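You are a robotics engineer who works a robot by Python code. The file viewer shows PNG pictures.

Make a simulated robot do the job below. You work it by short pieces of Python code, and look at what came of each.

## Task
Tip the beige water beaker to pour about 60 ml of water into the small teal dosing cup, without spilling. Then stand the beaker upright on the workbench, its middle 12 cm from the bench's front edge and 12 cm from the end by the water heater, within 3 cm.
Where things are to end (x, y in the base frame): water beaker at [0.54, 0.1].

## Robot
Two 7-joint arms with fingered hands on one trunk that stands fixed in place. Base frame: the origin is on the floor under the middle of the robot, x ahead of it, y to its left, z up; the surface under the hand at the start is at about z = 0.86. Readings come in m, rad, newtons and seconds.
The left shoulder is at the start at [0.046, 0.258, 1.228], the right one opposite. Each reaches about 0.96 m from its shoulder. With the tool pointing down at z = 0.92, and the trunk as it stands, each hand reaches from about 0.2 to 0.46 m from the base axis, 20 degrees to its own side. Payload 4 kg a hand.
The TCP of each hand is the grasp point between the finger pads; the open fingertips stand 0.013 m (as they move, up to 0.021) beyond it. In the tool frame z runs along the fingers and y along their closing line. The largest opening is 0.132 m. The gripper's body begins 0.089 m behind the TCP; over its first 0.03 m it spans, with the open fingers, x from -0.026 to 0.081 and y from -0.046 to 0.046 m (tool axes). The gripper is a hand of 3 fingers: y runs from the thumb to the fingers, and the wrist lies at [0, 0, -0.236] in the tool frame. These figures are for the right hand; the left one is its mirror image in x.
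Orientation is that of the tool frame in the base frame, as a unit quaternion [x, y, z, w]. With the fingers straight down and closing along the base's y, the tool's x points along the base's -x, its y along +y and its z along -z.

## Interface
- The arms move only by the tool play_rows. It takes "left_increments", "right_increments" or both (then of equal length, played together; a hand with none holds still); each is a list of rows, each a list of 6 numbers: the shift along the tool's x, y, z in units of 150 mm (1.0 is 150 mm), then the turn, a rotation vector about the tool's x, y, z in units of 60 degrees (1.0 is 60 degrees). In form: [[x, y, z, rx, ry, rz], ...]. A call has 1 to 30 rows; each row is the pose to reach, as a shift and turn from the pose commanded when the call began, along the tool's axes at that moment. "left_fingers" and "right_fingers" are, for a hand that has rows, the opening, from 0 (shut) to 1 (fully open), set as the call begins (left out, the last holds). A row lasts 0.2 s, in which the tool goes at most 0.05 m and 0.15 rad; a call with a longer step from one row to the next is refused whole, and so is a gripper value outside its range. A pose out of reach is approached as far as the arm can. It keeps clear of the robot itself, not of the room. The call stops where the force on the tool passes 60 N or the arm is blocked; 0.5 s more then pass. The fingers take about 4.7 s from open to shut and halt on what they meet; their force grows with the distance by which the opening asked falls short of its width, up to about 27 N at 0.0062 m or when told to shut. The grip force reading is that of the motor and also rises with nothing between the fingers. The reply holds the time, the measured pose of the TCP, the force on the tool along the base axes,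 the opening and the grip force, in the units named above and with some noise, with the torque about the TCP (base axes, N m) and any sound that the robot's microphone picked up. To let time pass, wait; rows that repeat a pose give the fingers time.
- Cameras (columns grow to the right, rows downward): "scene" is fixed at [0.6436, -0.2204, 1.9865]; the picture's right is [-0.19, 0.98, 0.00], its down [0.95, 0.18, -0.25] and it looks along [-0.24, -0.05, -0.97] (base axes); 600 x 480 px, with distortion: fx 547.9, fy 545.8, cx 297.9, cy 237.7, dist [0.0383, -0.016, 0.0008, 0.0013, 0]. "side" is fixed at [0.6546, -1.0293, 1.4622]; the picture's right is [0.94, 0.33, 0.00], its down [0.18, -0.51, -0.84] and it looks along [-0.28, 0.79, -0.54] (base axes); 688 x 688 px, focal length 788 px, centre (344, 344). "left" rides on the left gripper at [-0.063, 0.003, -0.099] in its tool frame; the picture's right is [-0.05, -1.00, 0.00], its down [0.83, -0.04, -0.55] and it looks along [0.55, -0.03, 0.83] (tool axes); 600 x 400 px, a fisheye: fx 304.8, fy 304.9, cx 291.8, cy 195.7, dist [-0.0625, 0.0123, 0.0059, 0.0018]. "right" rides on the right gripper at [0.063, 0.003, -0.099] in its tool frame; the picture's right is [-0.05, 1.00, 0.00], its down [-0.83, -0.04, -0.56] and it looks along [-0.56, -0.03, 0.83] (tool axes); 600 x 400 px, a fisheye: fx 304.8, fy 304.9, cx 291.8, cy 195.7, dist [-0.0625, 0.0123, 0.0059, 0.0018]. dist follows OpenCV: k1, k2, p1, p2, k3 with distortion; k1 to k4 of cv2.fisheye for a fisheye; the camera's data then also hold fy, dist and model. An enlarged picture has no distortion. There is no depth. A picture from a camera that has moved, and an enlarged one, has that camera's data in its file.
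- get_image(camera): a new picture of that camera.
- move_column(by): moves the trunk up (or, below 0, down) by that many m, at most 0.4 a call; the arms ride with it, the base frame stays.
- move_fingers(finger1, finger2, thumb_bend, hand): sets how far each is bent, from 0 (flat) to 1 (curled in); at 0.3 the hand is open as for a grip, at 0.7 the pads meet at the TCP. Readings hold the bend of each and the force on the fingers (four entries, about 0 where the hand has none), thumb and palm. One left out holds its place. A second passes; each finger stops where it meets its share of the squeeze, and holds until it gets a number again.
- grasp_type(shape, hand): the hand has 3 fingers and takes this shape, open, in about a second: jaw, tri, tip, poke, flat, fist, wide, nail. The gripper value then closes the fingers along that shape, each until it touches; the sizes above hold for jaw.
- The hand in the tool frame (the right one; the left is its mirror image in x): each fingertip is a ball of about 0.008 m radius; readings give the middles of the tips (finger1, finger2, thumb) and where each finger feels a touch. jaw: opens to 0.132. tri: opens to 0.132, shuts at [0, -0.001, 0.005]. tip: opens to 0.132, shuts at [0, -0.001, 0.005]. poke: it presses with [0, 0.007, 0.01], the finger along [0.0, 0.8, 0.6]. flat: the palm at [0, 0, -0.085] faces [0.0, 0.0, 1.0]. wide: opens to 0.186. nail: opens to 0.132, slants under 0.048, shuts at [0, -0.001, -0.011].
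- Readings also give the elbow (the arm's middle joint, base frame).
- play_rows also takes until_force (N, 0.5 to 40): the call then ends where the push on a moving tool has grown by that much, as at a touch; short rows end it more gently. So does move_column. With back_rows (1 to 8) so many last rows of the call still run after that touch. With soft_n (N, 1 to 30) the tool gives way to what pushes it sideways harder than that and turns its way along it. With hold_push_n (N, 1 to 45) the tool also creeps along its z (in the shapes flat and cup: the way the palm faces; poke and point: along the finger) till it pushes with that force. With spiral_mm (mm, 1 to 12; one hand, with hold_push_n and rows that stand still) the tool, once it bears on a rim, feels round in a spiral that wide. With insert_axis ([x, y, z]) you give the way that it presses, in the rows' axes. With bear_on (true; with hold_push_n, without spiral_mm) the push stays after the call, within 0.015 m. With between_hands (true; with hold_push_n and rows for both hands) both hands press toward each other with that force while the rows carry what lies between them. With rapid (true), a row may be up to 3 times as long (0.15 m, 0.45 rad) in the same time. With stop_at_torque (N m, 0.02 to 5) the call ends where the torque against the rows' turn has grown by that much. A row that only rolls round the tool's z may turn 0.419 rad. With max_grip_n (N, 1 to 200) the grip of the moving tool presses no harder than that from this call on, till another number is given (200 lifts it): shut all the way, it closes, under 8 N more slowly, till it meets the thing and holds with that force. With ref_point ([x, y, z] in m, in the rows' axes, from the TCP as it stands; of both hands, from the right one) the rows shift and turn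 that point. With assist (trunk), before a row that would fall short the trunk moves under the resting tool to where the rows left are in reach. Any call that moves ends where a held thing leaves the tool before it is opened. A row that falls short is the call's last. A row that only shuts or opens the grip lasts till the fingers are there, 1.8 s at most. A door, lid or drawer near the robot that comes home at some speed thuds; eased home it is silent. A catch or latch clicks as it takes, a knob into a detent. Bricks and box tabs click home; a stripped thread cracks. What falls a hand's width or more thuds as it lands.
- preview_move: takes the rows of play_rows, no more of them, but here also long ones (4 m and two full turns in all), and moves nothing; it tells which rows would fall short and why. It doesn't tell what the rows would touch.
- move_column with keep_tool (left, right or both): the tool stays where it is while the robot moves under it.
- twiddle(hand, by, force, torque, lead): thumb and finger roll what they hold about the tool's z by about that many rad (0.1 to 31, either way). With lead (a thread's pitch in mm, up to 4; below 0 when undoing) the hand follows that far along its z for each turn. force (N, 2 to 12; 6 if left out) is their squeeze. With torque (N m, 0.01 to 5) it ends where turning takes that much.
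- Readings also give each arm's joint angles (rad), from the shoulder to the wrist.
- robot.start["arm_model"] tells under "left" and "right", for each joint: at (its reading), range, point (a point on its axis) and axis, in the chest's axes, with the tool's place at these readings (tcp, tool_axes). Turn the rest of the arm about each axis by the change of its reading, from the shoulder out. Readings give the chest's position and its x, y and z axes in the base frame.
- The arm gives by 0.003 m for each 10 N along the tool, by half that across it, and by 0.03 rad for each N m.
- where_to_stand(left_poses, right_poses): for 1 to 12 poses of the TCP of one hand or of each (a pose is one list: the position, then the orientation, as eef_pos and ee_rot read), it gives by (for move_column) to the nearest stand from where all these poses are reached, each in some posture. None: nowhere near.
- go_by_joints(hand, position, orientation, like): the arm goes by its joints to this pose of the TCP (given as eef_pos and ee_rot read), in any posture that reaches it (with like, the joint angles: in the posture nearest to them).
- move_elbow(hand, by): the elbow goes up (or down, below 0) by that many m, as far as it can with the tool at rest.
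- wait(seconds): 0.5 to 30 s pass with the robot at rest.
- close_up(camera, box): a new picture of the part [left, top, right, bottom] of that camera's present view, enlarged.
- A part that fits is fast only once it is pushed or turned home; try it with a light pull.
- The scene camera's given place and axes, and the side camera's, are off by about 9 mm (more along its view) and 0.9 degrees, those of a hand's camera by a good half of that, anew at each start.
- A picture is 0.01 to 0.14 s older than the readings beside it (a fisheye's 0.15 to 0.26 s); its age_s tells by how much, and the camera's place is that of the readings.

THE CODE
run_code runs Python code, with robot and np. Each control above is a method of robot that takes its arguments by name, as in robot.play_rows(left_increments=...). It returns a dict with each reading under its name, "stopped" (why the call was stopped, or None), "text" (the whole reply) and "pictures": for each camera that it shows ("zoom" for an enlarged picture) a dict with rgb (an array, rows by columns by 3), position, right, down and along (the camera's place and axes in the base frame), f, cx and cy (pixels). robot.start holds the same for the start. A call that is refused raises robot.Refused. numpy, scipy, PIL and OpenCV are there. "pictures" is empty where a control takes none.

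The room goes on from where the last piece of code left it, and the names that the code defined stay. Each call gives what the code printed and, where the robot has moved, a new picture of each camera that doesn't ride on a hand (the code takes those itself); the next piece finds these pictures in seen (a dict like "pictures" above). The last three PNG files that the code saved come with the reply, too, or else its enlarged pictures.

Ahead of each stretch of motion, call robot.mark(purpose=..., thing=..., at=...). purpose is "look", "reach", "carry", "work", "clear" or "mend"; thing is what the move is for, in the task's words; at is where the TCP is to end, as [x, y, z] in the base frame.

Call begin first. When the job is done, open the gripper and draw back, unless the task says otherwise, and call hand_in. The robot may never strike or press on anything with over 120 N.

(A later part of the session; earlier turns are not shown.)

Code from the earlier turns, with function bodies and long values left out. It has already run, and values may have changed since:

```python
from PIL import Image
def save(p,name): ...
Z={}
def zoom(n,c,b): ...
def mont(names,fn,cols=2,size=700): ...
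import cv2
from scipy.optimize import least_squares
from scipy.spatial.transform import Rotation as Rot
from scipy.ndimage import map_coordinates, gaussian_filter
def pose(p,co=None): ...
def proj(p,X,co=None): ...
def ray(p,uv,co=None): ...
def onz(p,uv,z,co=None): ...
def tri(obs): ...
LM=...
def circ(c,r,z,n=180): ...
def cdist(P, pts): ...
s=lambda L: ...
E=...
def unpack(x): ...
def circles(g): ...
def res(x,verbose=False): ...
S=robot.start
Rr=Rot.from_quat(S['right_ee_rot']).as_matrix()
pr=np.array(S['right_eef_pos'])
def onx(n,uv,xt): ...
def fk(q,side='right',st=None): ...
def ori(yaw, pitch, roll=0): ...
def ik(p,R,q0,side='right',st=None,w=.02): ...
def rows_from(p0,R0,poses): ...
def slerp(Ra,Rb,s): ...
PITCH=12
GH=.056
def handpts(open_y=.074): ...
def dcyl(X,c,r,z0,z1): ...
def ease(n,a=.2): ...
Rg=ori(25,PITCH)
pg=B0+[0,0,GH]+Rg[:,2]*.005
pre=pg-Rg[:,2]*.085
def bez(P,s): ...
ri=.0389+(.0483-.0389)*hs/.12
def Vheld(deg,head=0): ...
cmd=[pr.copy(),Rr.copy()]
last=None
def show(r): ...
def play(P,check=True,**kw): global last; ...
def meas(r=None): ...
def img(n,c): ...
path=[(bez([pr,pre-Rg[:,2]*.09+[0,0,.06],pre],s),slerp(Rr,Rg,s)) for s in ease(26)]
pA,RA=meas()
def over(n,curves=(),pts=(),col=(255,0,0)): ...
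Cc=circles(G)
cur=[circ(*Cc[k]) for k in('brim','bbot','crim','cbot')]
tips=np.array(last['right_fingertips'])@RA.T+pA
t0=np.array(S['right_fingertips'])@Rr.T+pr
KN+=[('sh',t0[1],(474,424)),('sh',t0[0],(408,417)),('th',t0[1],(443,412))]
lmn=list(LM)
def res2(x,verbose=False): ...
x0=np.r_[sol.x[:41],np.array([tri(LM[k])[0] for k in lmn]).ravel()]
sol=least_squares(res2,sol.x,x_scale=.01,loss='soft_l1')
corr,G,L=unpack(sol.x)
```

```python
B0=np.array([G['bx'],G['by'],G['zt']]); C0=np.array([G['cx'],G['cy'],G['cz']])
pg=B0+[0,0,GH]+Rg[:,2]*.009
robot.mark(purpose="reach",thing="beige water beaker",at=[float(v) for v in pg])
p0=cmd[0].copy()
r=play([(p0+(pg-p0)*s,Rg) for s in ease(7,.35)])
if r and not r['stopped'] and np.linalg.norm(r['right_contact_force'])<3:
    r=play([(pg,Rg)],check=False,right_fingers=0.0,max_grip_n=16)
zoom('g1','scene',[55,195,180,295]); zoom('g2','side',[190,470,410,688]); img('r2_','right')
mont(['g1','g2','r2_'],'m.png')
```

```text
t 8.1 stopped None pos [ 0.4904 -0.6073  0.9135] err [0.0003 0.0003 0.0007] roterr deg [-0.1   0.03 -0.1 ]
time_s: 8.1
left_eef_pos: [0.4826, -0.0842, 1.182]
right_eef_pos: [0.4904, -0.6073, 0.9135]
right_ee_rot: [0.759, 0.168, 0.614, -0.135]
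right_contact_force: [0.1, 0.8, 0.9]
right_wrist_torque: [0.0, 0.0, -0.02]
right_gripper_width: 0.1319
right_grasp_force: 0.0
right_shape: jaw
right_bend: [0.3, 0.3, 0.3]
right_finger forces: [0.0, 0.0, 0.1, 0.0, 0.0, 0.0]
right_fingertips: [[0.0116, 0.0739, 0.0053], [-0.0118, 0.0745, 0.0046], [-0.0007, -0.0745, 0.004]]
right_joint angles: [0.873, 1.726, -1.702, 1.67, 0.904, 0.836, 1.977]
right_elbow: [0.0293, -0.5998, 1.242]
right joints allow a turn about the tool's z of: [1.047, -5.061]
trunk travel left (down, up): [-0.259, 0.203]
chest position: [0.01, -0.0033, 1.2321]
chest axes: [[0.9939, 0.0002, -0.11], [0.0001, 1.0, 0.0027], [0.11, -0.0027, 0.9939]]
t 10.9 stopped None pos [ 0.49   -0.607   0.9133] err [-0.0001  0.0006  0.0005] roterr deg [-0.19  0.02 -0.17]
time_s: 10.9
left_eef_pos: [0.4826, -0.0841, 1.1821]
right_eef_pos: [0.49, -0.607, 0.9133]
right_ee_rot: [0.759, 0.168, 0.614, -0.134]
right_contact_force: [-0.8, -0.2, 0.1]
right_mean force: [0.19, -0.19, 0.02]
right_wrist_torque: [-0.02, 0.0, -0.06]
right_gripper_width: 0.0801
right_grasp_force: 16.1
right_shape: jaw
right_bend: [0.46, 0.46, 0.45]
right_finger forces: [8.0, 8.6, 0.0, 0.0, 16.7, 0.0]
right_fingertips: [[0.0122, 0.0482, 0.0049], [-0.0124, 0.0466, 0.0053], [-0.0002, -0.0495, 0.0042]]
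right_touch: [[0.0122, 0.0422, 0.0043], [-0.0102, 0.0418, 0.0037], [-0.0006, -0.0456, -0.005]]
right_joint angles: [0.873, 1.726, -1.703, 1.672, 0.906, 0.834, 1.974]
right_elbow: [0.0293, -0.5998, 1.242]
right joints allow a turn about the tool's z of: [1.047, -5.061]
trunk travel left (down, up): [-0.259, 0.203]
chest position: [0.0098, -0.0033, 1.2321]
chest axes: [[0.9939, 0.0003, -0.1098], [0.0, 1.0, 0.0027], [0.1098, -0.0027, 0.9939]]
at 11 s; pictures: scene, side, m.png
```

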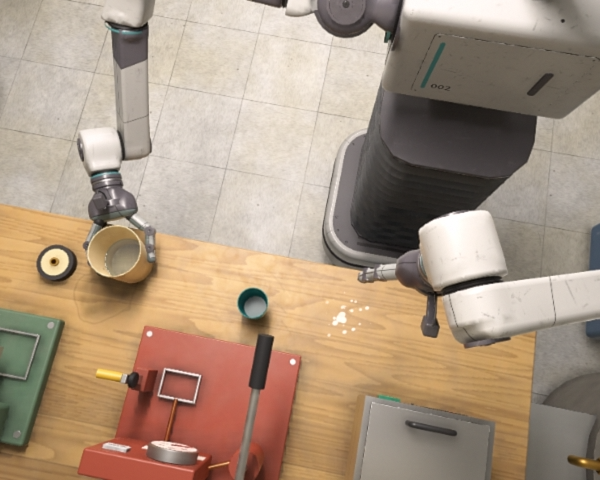

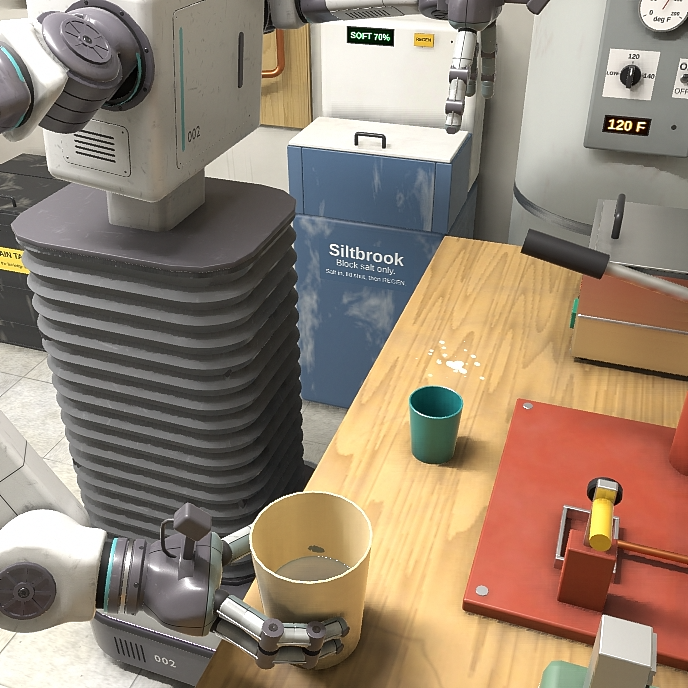

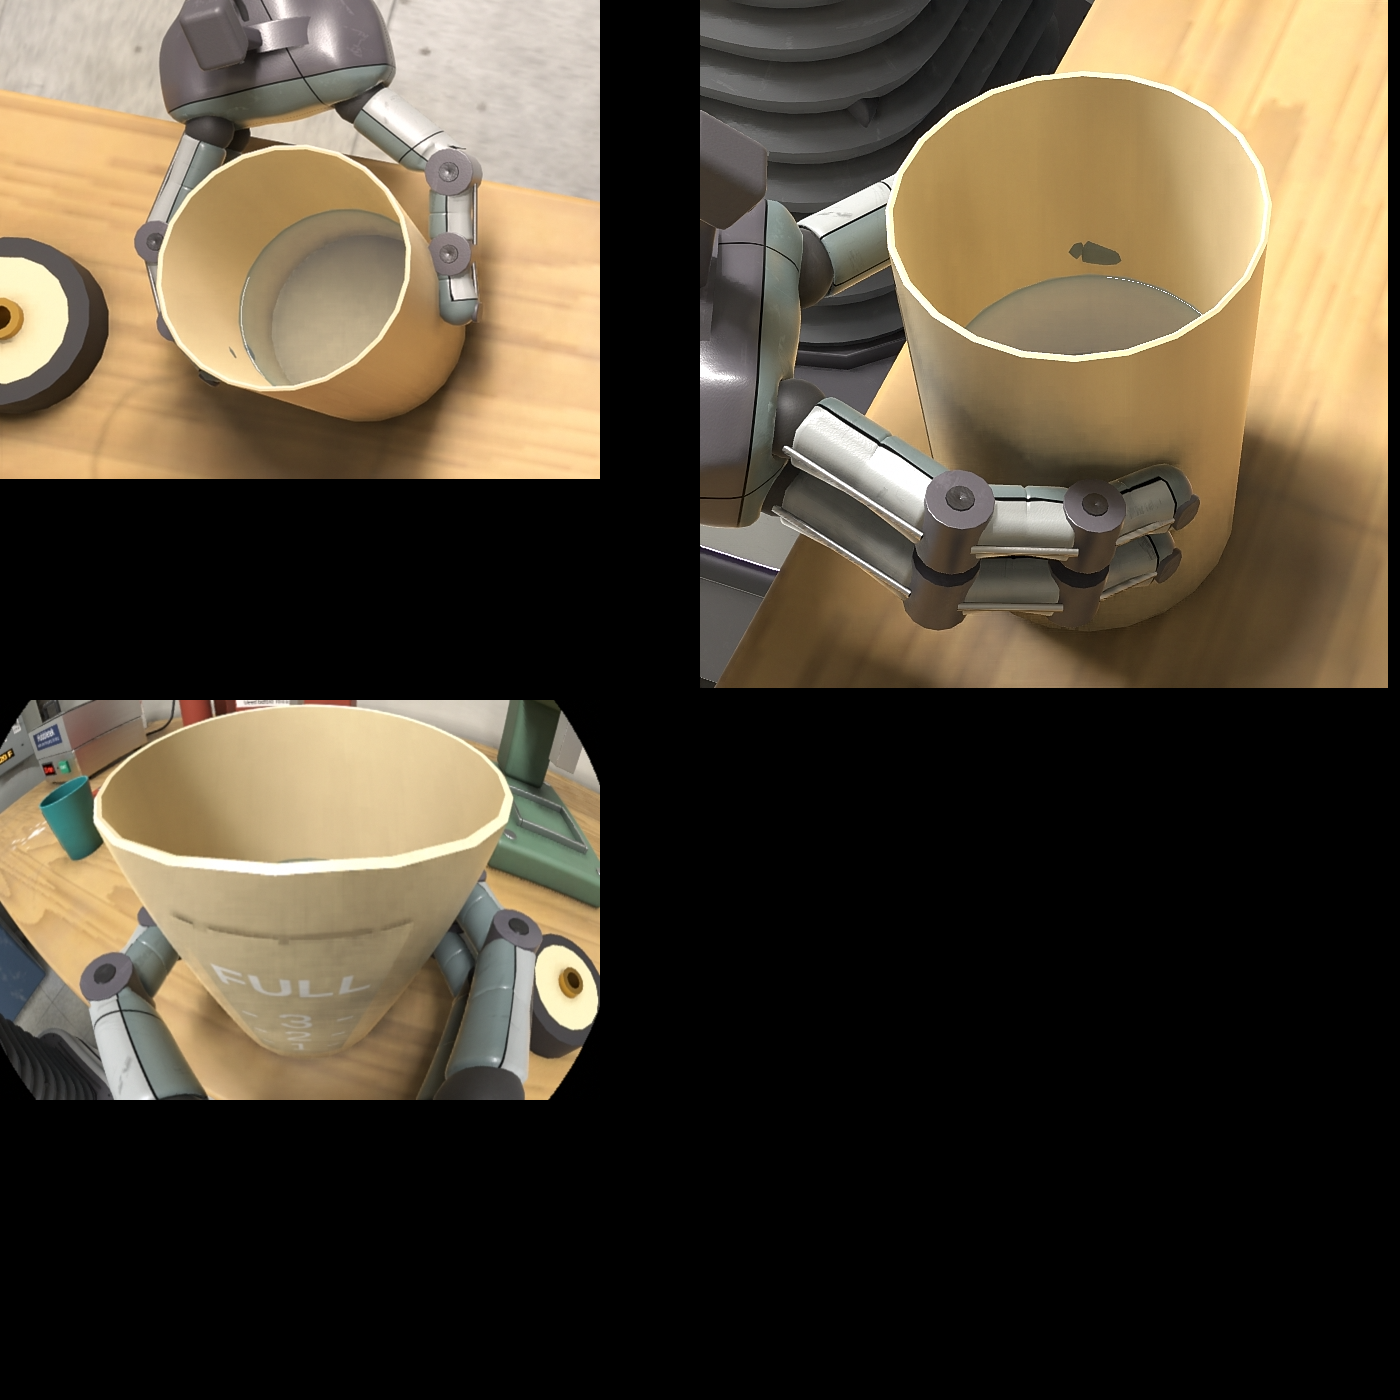

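```python
HB=G['bz']-G['zt']; RB=G['bR']; rB=G['br']
def edge_fit(n,X,sign_in,w=6,mask=None):
    # snap projected curve to the outer edge of the bright rim
    P=proj(Z[n],X); T=np.roll(P,-1,0)-np.roll(P,1,0); T/=np.linalg.norm(T,axis=1)[:,None]; N=np.c_[T[:,1],-T[:,0]]
    if ((P-P.mean(0))*N).sum()<0: N=-N
    g=gaussian_filter(Z[n]['rgb'].astype(float).mean(2),1.0); o=np.arange(-w,w+.01,.25)
    Q=P[:,None]+N[:,None]*o[None,:,None]; v=map_coordinates(g,[Q[...,1]-.5,Q[...,0]-.5],order=1,mode='nearest')
    return Q[np.arange(len(P)),v.argmax(1)]
def bcirc(pb,Rb,r,h,n=180): return circ((0,0),r,h,n)@Rb.T+pb
def fit_rim(names,pb,Rb,w=8):
    for it in range(3):
        pts={n:edge_fit(n,bcirc(pb,Rb,RB-.001,HB,90),1,w if it==0 else 5) for n in names}
        c=pb+Rb[:,2]*HB
        def mk(x):
            R=Rb@Rot.from_rotvec([x[3],x[4],0]).as_matrix(); return c+x[:3]-R[:,2]*HB,R
        f=lambda x:np.concatenate([cdist(proj(Z[n],bcirc(*mk(x),RB-.001,HB)),pts[n]) for n in names])
        s=least_squares(f,np.zeros(5),x_scale=.01,loss='cauchy'); pb,Rb=mk(s.x)
    return pb,Rb,np.median(np.abs(s.fun))
pb,Rb,e=fit_rim(['g1','g2','r2_'],B0,np.eye(3)); print(pb,Rb[:,2],pb+Rb[:,2]*HB,e)
pb_=pb+Rb[:,2]*HB-[0,0,HB]
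pb_t=Rg.T@(pb_-pg); Rb_t=Rg.T.copy(); print(pb_t)
def bpose(p,R): return p+R@pb_t,R@Rb_t
def lip_of(p,R):
    b,Q=bpose(p,R); a=Q[:,2]; dn=np.array([0,0,-1.])+a*a[2]; dn/=np.linalg.norm(dn); return b+a*HB+dn*RB
PY=15; dP=np.array([-np.sin(np.radians(PY)),np.cos(np.radians(PY)),0])
def pour_pose(t,back,up):
    R=ori(PY,PITCH,t); return C0-dP*back+[0,0,up]-lip_of(np.zeros(3),R),R
HP=np.array([(sx,sy*y,z) for sx,sy in[(-.012,1),(.012,1),(0,-1)] for y,z in[(.049,.005),(.056,-.015),(.058,-.047),(.043,-.07),(.035,-.092),(.038,-.12)]]+[(.072,0,-.095),(-.04,0,-.11)])
def clear(p,R):
    b,Q=bpose(p,R); cup=np.vstack([circ(C0,.03-.005*k/6,C0[2]-.07*k/6,48) for k in range(7)])
    Y=(cup-b)@Q; a=np.hypot(Y[:,0],Y[:,1])-(rB+(RB-rB)*np.clip(Y[:,2]/HB,0,1)); h=np.maximum(-Y[:,2],Y[:,2]-HB)
    d=(np.hypot(np.maximum(a,0),np.maximum(h,0))+np.minimum(np.maximum(a,h),0)).min()
    H=HP@R.T+p
    return np.array([d,bcirc(b,Q,rB,0)[:,2].min()-G['zt'],dcyl(H,C0,.03,.85,C0[2]).min()-.012,H[:,2].min()-.012-G['zt']]).round(4)
for a in[(42,.022,.028),(50,.015,.023),(56,.011,.019),(60,.011,.017),(65,.011,.016),(72,.011,.016)]: print(a,pour_pose(*a)[0],clear(*pour_pose(*a)))
pe,Re=pour_pose(42,.022,.028)
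sm=lambda u:(lambda v:v*v*(3-2*v))(np.clip(u,0,1))
P=[(bez([pg,pg+[0,0,.06],pe+[0,-.06,.025],pe],s),ori(25+(PY-25)*sm(s),PITCH,42*sm((s-.25)/.75))) for s in ease(20,.25)]
print(np.min([clear(*a) for a in P[4:]],0))
if e<1.5 and np.linalg.norm(pb_-B0)<.004:
    robot.mark(purpose="carry",thing="beige water beaker to the teal dosing cup",at=[float(v) for v in pe])
    play(P)
zoom('p1','scene',[150,245,300,365]); zoom('p2','side',[320,330,540,550]); img('p3','right'); zoom('p4','left',[430,20,560,120])
b,Q=bpose(*cmd); cur=[bcirc(b,Q,RB,HB),bcirc(b,Q,rB,0),circ(C0,.03,C0[2])]
mont([over(n,cur) for n in['p1','p2','p3','p4']],'m.png')
```

```text
[ 0.4811 -0.6108  0.8587] [-0.003   0.0062  1.    ] [ 0.4807 -0.6101  0.9793] 0.5045297509399262
[-0.0548 -0.0017  0.0019]
(42, 0.022, 0.028) [ 0.5587 -0.4396  0.9413] [0.0147 0.014  0.0193 0.0355]
(50, 0.015, 0.023) [ 0.5572 -0.4341  0.9479] [0.0099 0.022  0.0189 0.0364]
(56, 0.011, 0.019) [ 0.5561 -0.4301  0.9527] [0.0071 0.0287 0.0193 0.0374]
(60, 0.011, 0.017) [ 0.556  -0.4295  0.9566] [0.0071 0.0341 0.0219 0.039 ]
(65, 0.011, 0.016) [ 0.5556 -0.4282  0.9628] [0.0083 0.0428 0.0248 0.0427]
(72, 0.011, 0.016) [ 0.5549 -0.4255  0.9727] [0.0111 0.0569 0.0281 0.0497]
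[0.0147 0.014  0.0193 0.0355]
t 15.2 stopped None pos [ 0.558  -0.4384  0.9438] err [-0.0007  0.0012  0.0025] roterr deg [ 0.07 -0.2  -0.08]
time_s: 15.2
left_eef_pos: [0.4827, -0.0843, 1.182]
right_eef_pos: [0.558, -0.4384, 0.9438]
right_ee_rot: [0.689, 0.317, 0.62, 0.2]
right_contact_force: [0.1, 0.6, -3.9]
right_wrist_torque: [0.05, -0.03, -0.04]
right_gripper_width: 0.0795
right_grasp_force: 16.9
right_shape: jaw
right_bend: [0.46, 0.47, 0.46]
right_finger forces: [8.0, 8.4, 0.0, 0.1, 18.1, 0.1]
right_fingertips: [[0.0122, 0.0482, 0.0049], [-0.0124, 0.0466, 0.0053], [-0.0002, -0.0495, 0.0042]]
right_touch: [[0.0114, 0.0419, 0.0033], [-0.0112, 0.041, 0.0048], [0.0002, -0.0454, -0.005]]
right_joint angles: [1.15, 1.63, -1.651, 2.203, 2.288, 0.62, -0.077]
right_elbow: [0.0526, -0.5992, 1.2231]
right joints allow a turn about the tool's z of: [2.967, -2.793]
trunk travel left (down, up): [-0.259, 0.203]
chest position: [0.0104, -0.0039, 1.2326]
chest axes: [[0.994, 0.0002, -0.1097], [0.0, 1.0, 0.0024], [0.1097, -0.0024, 0.994]]
at 15 s; pictures: scene, side, m.png
```

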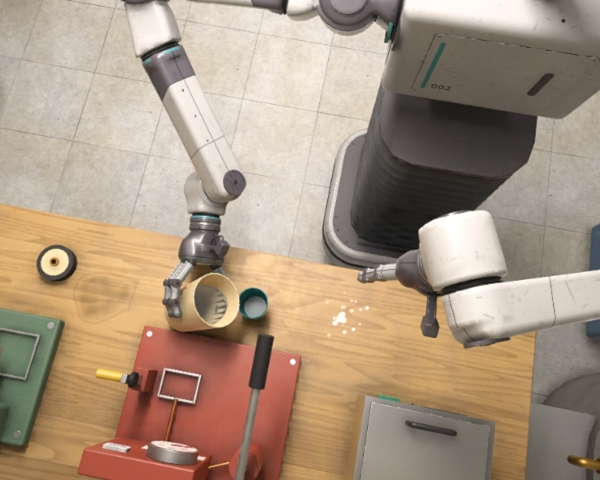

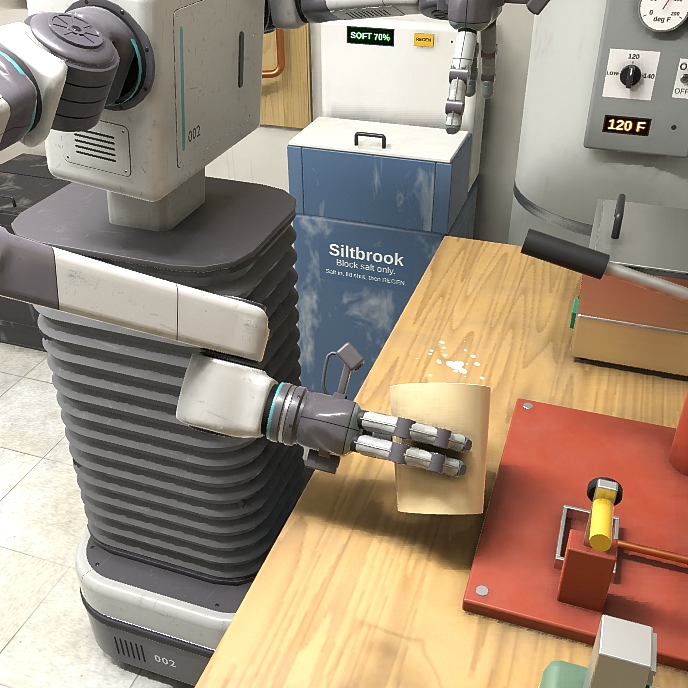

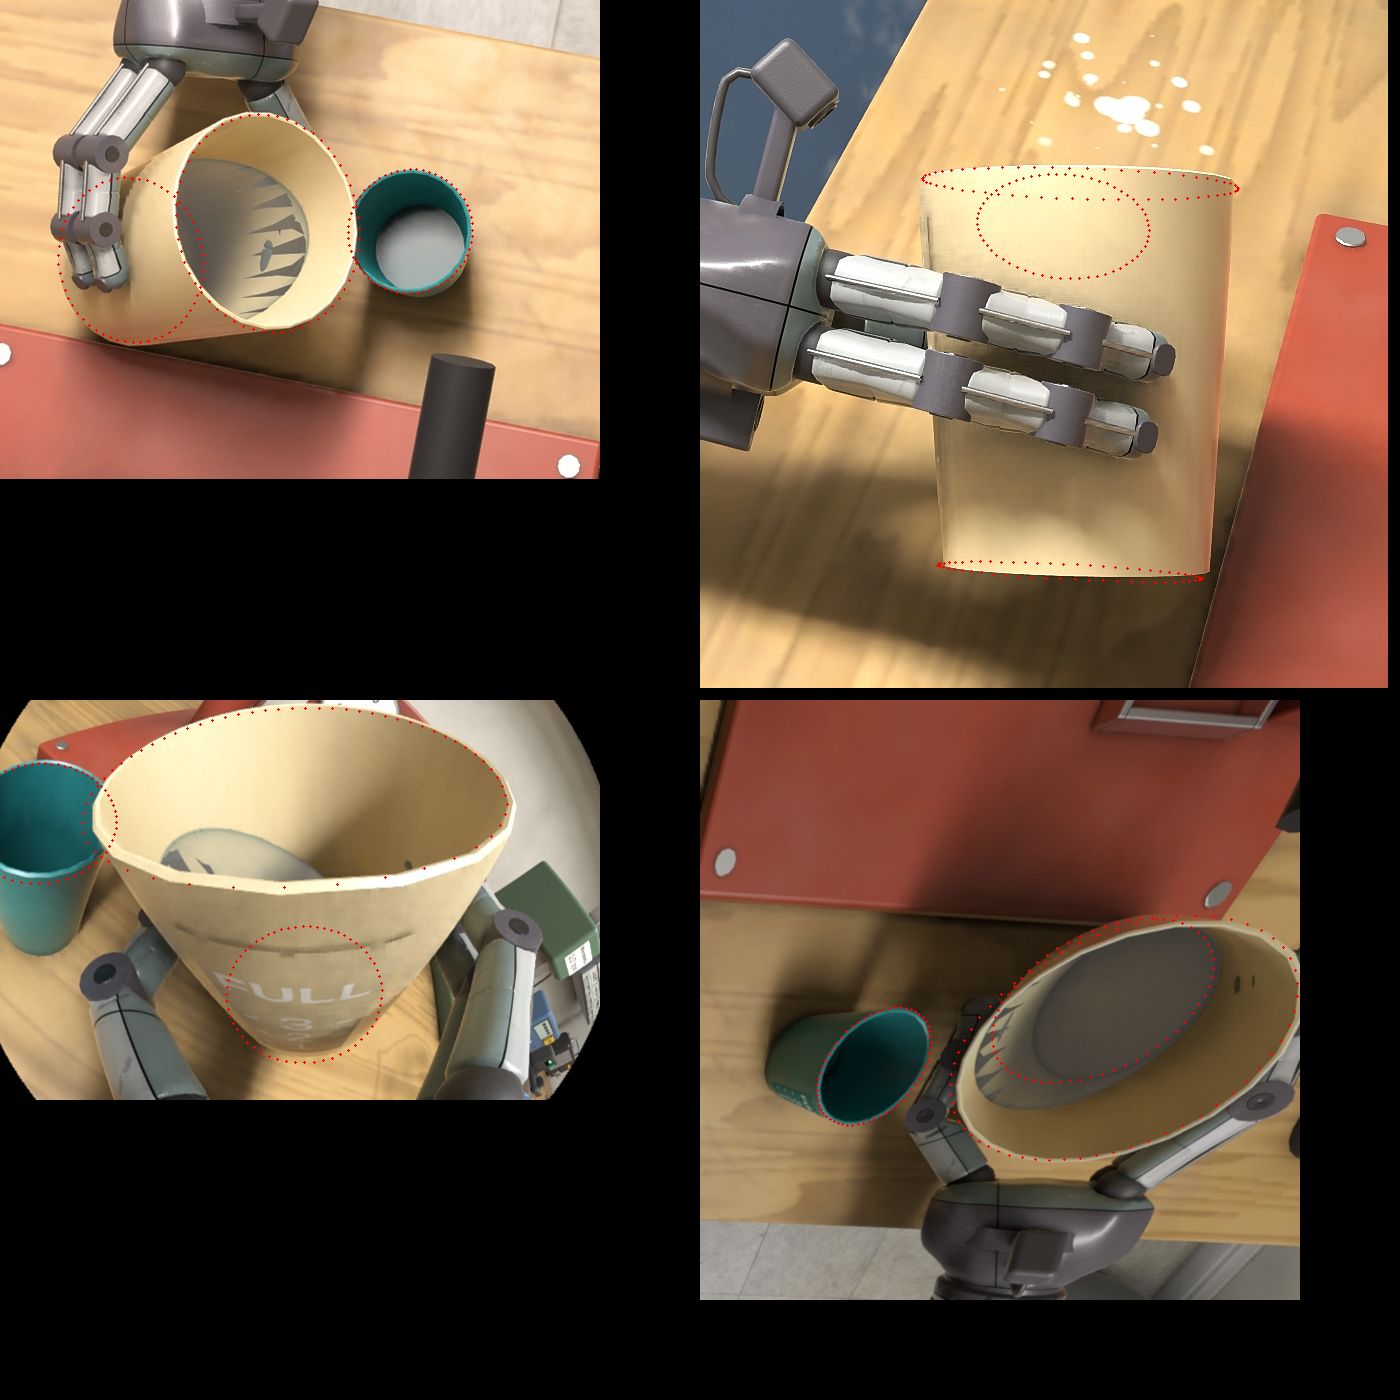

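```python
zoom('q1','scene',[180,260,280,340]); zoom('q4','left',[470,35,575,110]); img('q3','right')
b,Q=bpose(*cmd)
for names in (['q1','q4'],['q1','q4','q3'],['q3']):
    b2,Q2,e=fit_rim(names,b,Q,w=10); a=Q2[:,2]; dn=np.array([0,0,-1.])+a*a[2]; dn/=np.linalg.norm(dn)
    print(names,'rimc',b2+a*HB-(b+Q[:,2]*HB),'axis',a,'tilt',np.degrees(np.arccos(a[2])).round(2),'az',np.degrees(np.arctan2(-a[0],a[1])).round(2),'lip-C',b2+a*HB+dn*RB-C0,e)
    if len(names)==3: bF,QF=b2,Q2
print('planned',lip_of(*cmd)-C0)
def water_curve(b,Q,V):
    from scipy.optimize import brentq
    t=np.degrees(np.arccos(Q[2,2])); hd=brentq(lambda h:Vheld(t,h)-V,-.12,.05)
    a=Q[:,2]; dn=np.array([0,0,-1.])+a*a[2]; dn/=np.linalg.norm(dn); zl=(b+a*.12+dn*ri[-1])[2]+hd
    A=bcirc(b,Q,.0389,0); Bc=bcirc(b,Q,.0483,.12); u=np.clip((zl-A[:,2])/(Bc[:,2]-A[:,2]),0.03,1)
    return A+(Bc-A)*u[:,None]
cur=[bcirc(bF,QF,RB,HB),water_curve(bF,QF,230),circ(C0,.03,C0[2])]
mont([over(n,cur) for n in['q1','q4','q3']]+[over('p2',[bcirc(bF,QF,RB,HB),bcirc(bF,QF,rB,0)])],'m.png')
```

```text
['q1', 'q4'] rimc [-0.0013 -0.0014  0.0033] axis [-0.2058  0.6321  0.747 ] tilt 41.67 az 18.04 lip-C [ 0.0025 -0.023   0.0315] 0.7775865634151107
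['q1', 'q4', 'q3'] rimc [-0.0011 -0.0017  0.0026] axis [-0.1902  0.6511  0.7348] tilt 42.71 az 16.28 lip-C [ 0.0039 -0.0236  0.0302] 1.0601804931666947
['q3'] rimc [ 0.0003 -0.0023  0.0027] axis [-0.1924  0.6398  0.744 ] tilt 41.92 az 16.74 lip-C [ 0.0049 -0.0239  0.0307] 0.8350783042484534
planned [ 0.0057 -0.0213  0.028 ]
at 15 s; pictures: m.png
```

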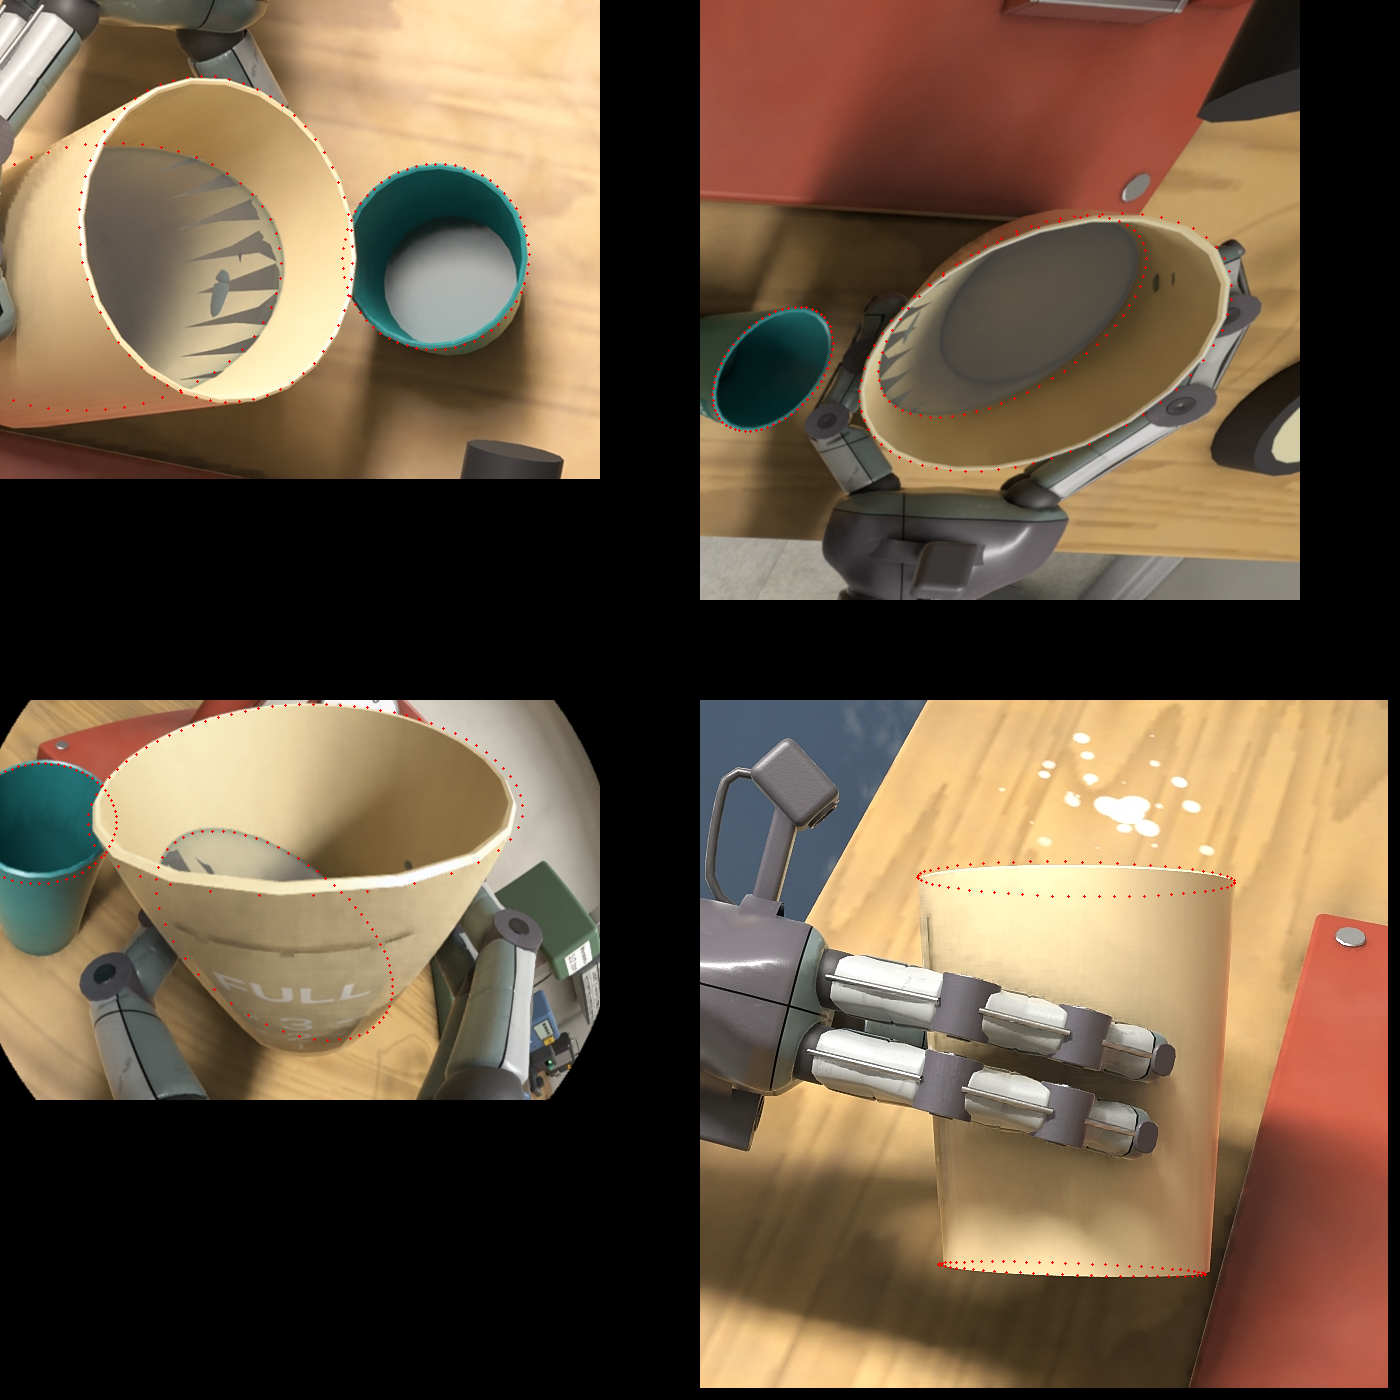

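```python
t_,az=np.radians([42.3,16.7]); a=np.array([-np.sin(az)*np.sin(t_),np.cos(az)*np.sin(t_),np.cos(t_)])
rc=bF+QF[:,2]*HB-[0,0,.0005]; v=np.cross(Q[:,2],a); Qn=Rot.from_rotvec(v).as_matrix()@Q
Rb_t=cmd[1].T@Qn; pb_t=cmd[1].T@(rc-a*HB-cmd[0])
l=lip_of(*cmd)-C0; back0=-l@dP; up0=l[2]; side0=l+dP*back0-[0,0,up0]; print(back0,up0,side0)
def pp_(t):
    p,R=pour_pose(t,np.interp(t,[42,50,56,70],[back0,.015,.010,.010]),np.interp(t,[42,50,56,60,65],[up0,.024,.020,.018,.017]))
    return p+side0*np.interp(t,[42,50],[1,0]),R
ts=[43,45,47.5,50,52.3,54.3,55.9,57.1,58,58.7,59.3,59.9,60.4,60.9,61.3,61.5]
P=[pp_(t) for t in ts]; print(np.min([clear(*a) for a in P],0))
robot.mark(purpose="work",thing="pour about 60 ml of water into the teal dosing cup",at=[float(v) for v in pp_(63.5)[0]])
play(P)
def look(k):
    zoom(k+'1','scene',[190,260,290,340]); zoom(k+'4','left',[445,35,535,105]); img(k+'3','right'); zoom(k+'2','side',[320,330,540,550])
    mont([k+'1',k+'4',k+'3',k+'2'],'m.png')
look('u')
```

```text
0.023560282812651906 0.02991649015949005 [-0.0025 -0.0007  0.    ]
[0.0077 0.0172 0.0171 0.0352]
t 18.5 stopped None pos [ 0.5558 -0.4263  0.9568] err [-0.0016  0.0006 -0.0003] roterr deg [ 0.15 -0.24  0.07]
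time_s: 18.5
left_eef_pos: [0.4828, -0.0843, 1.1819]
right_eef_pos: [0.5558, -0.4263, 0.9568]
right_ee_rot: [0.619, 0.405, 0.59, 0.323]
right_contact_force: [0.0, 0.3, -3.0]
right_wrist_torque: [0.0, -0.04, 0.02]
right_gripper_width: 0.0794
right_grasp_force: 16.1
right_shape: jaw
right_bend: [0.46, 0.47, 0.46]
right_finger forces: [7.8, 8.2, 0.0, 0.0, 18.2, 0.0]
right_fingertips: [[0.0122, 0.0482, 0.0049], [-0.0124, 0.0466, 0.0053], [-0.0002, -0.0495, 0.0042]]
right_touch: [[0.0117, 0.0418, 0.0035], [-0.0111, 0.0414, 0.0051], [-0.0005, -0.0467, -0.0048]]
right_joint angles: [1.127, 1.616, -1.63, 2.248, 2.309, 0.73, -0.45]
right_elbow: [0.0581, -0.6016, 1.2202]
right joints allow a turn about the tool's z of: [3.491, -2.443]
trunk travel left (down, up): [-0.259, 0.203]
chest position: [0.0104, -0.0039, 1.2326]
chest axes: [[0.994, 0.0003, -0.1097], [0.0, 1.0, 0.0024], [0.1097, -0.0024, 0.994]]
at 19 s; pictures: scene, side, m.png
```

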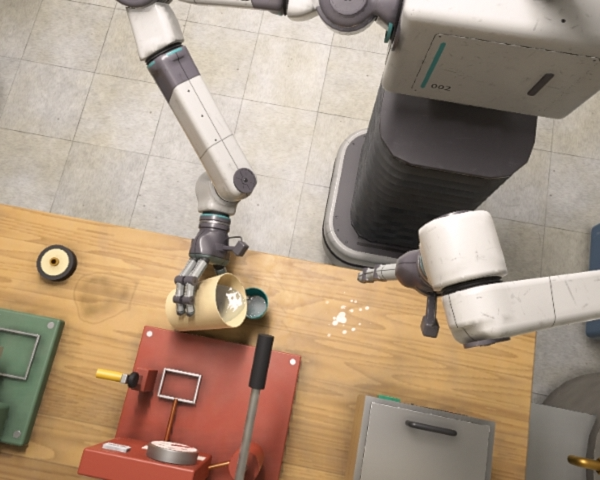

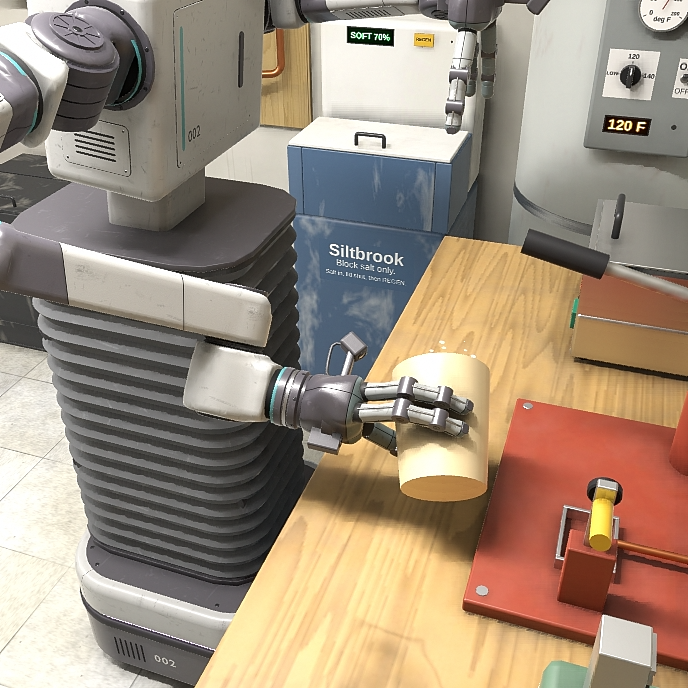

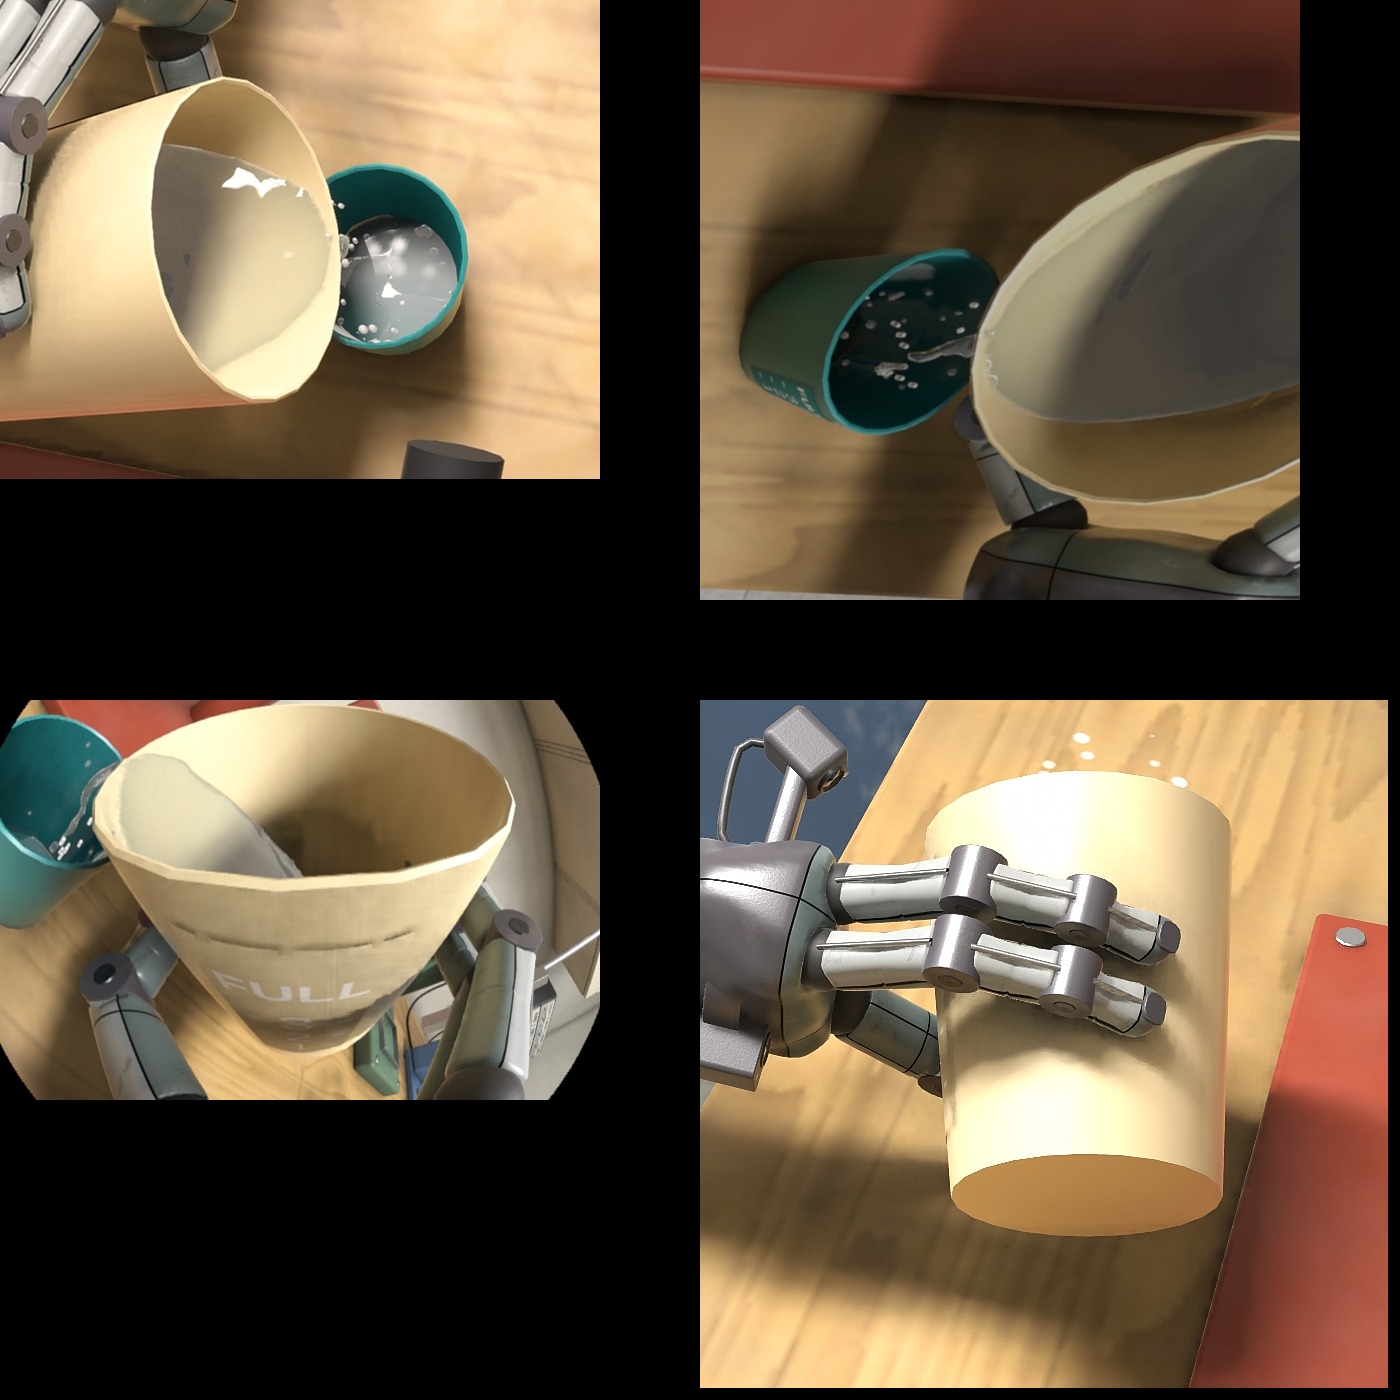

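```python
last=robot.wait(seconds=1.0); show(last)
def look(k):
    zoom(k+'1','scene',[203,265,303,345]); zoom(k+'4','left',[458,42,512,96]); zoom(k+'3','right',[20,10,150,170]); img(k+'2','right')
    mont([k+'1',k+'4',k+'3',k+'2'],'m.png')
look('v')
```

```text
t 23.8 stopped None pos [ 0.5558 -0.4261  0.9569] err [-0.0016  0.0008 -0.0002] roterr deg [ 0.15 -0.24  0.07]
time_s: 23.8
left_eef_pos: [0.4827, -0.0843, 1.182]
right_eef_pos: [0.5558, -0.4261, 0.9569]
right_ee_rot: [0.619, 0.405, 0.59, 0.323]
right_contact_force: [0.0, 0.3, -2.4]
right_mean force: [-0.19, -0.02, -2.94]
right_wrist_torque: [-0.02, -0.03, -0.02]
right_gripper_width: 0.0794
right_grasp_force: 16.4
right_shape: jaw
right_bend: [0.46, 0.47, 0.46]
right_finger forces: [7.8, 8.2, 0.0, 0.0, 18.2, 0.0]
right_fingertips: [[0.0122, 0.0482, 0.0049], [-0.0124, 0.0466, 0.0053], [-0.0002, -0.0495, 0.0042]]
right_touch: [[0.0127, 0.0419, 0.0045], [-0.011, 0.0409, 0.0054], [0.0, -0.0466, -0.0055]]
right_joint angles: [1.127, 1.616, -1.63, 2.248, 2.309, 0.73, -0.45]
right_elbow: [0.0581, -0.6016, 1.2202]
trunk travel left (down, up): [-0.259, 0.203]
chest position: [0.0104, -0.0039, 1.2326]
chest axes: [[0.994, 0.0003, -0.1096], [0.0, 1.0, 0.0024], [0.1096, -0.0023, 0.994]]
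at 24 s; pictures: scene, side, m.png
```

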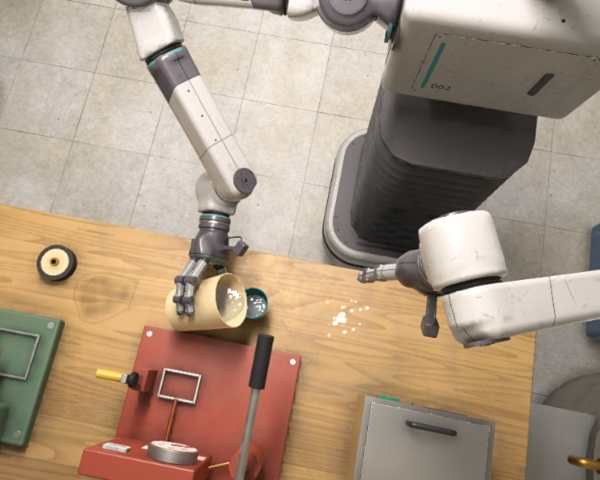

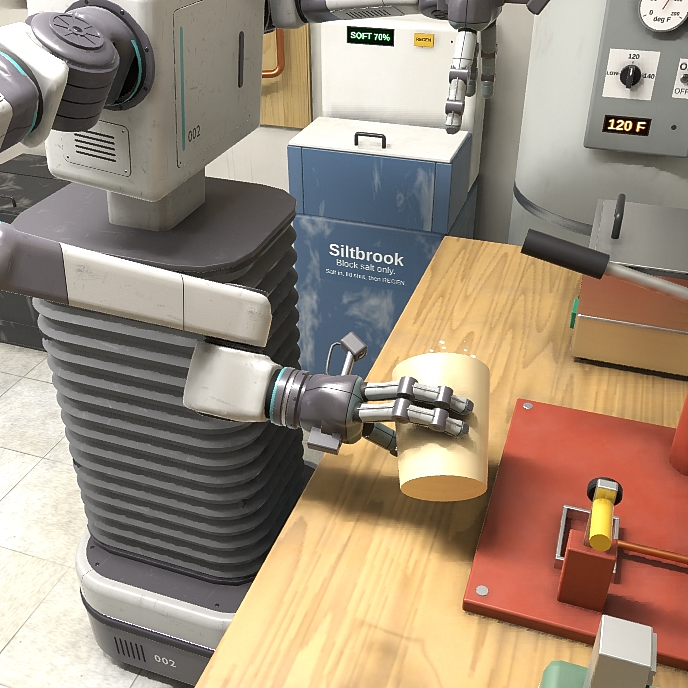

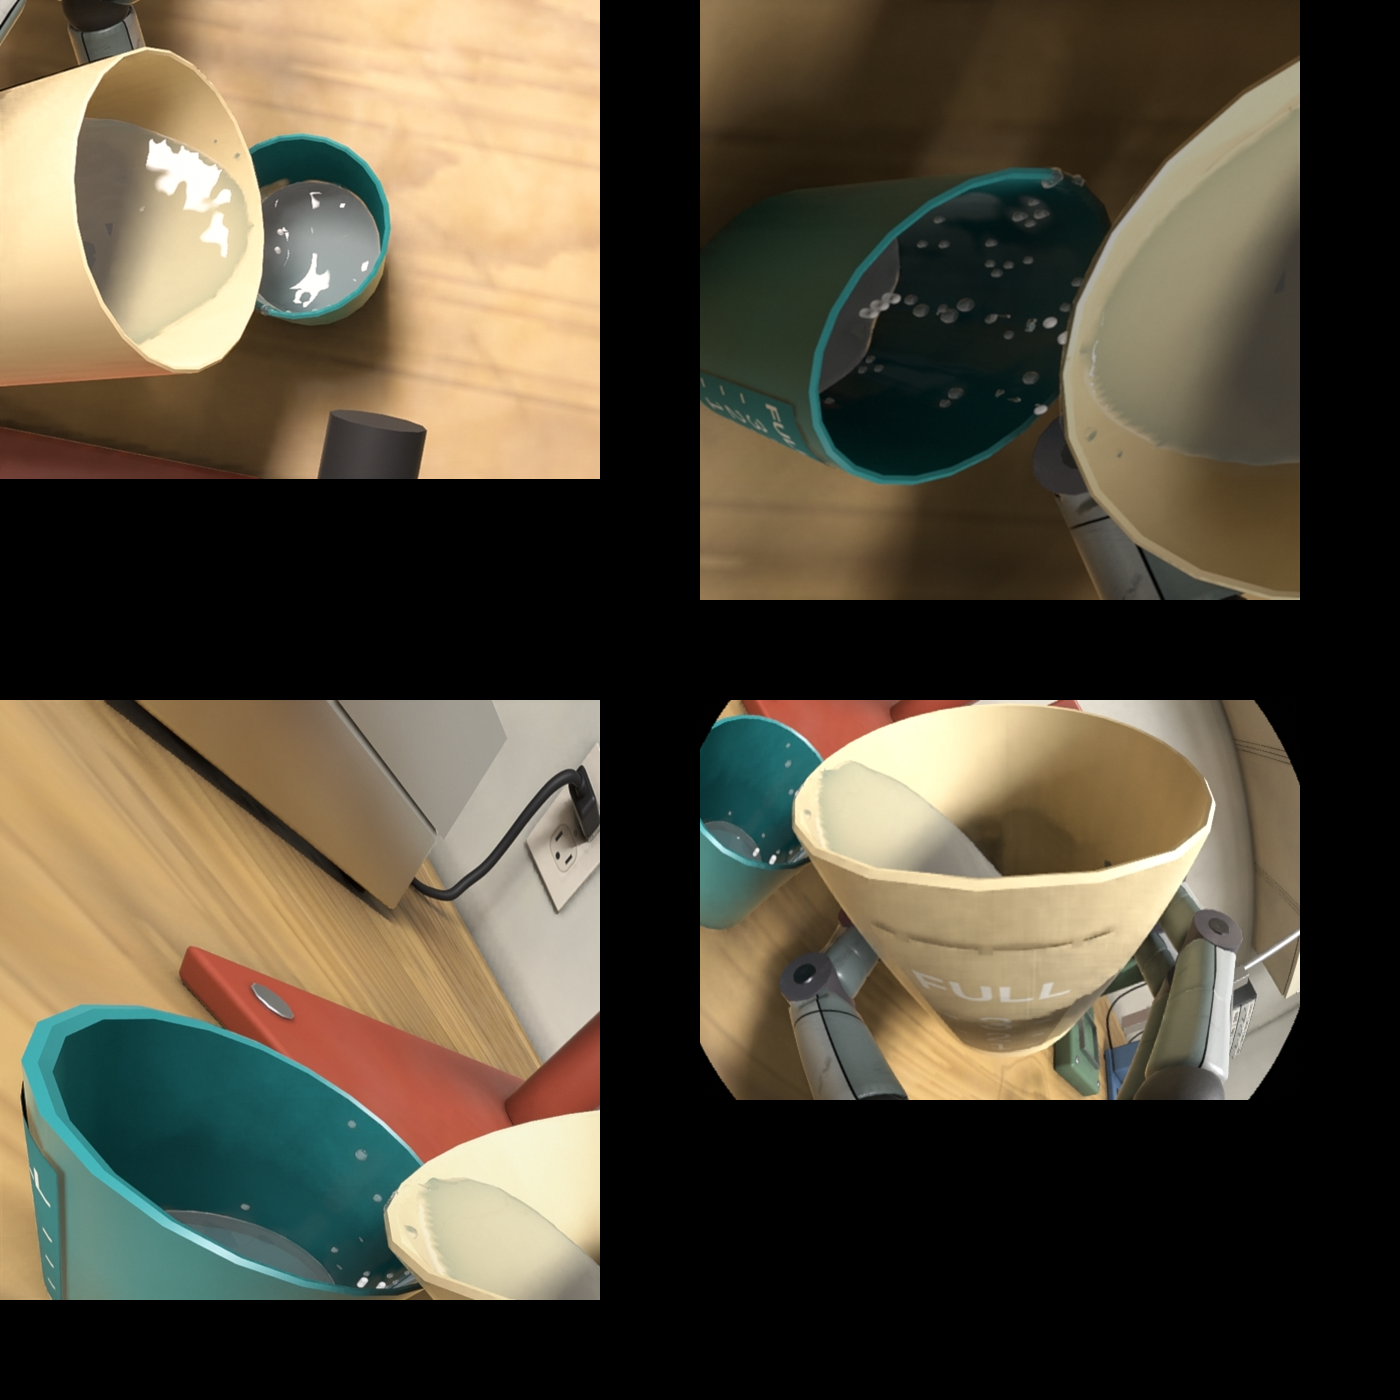

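```python
zb=G['ciz']
def rin(z): return .0229+(.0282-.0229)*(z-zb)/(C0[2]-zb)
def Vcup(z): a,b=rin(zb),rin(z); return np.pi*(z-zb)*(a*a+a*b+b*b)/3*1e6*.99
def level(n,pts,c=None):
    c=C0 if c is None else c
    s=least_squares(lambda z:cdist(proj(Z[n],circ(c,rin(z[0])-.0002,z[0]+c[2]-C0[2])),pts),[.88],x_scale=.01); z=s.x[0]
    return round(z-zb,4),round(Vcup(z),1),s.fun.std().round(1)
print(level('v1',[(270,186),(285,181),(310,179),(335,184),(355,195),(370,212),(379,235)]))
print(level('v4',[(198,240),(199,270),(190,295),(175,325),(168,355),(150,378),(125,390)]))
print(level('v3',[(165,510),(200,511),(240,520),(280,537),(315,560),(333,580)]))
print([(round(z-zb,3),round(Vcup(z))) for z in zb+np.arange(.01,.07,.005)])
look('w')
cur=[circ(C0,.03,C0[2]),circ(C0,rin(zb+.015),zb+.015)]
mont([over('w'+k,cur) for k in '1432'],'m.png')
```

```text
(np.float64(0.014), np.float64(24.0), np.float64(2.3))
(np.float64(0.0088), np.float64(14.7), np.float64(4.2))
(np.float64(0.0106), np.float64(17.9), np.float64(1.0))
[(np.float64(0.01), 17), (np.float64(0.015), 26), (np.float64(0.02), 35), (np.float64(0.025), 44), (np.float64(0.03), 54), (np.float64(0.035), 64), (np.float64(0.04), 75), (np.float64(0.045), 85), (np.float64(0.05), 96), (np.float64(0.055), 108), (np.float64(0.06), 120), (np.float64(0.065), 132)]
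at 29 s; pictures: m.png
```

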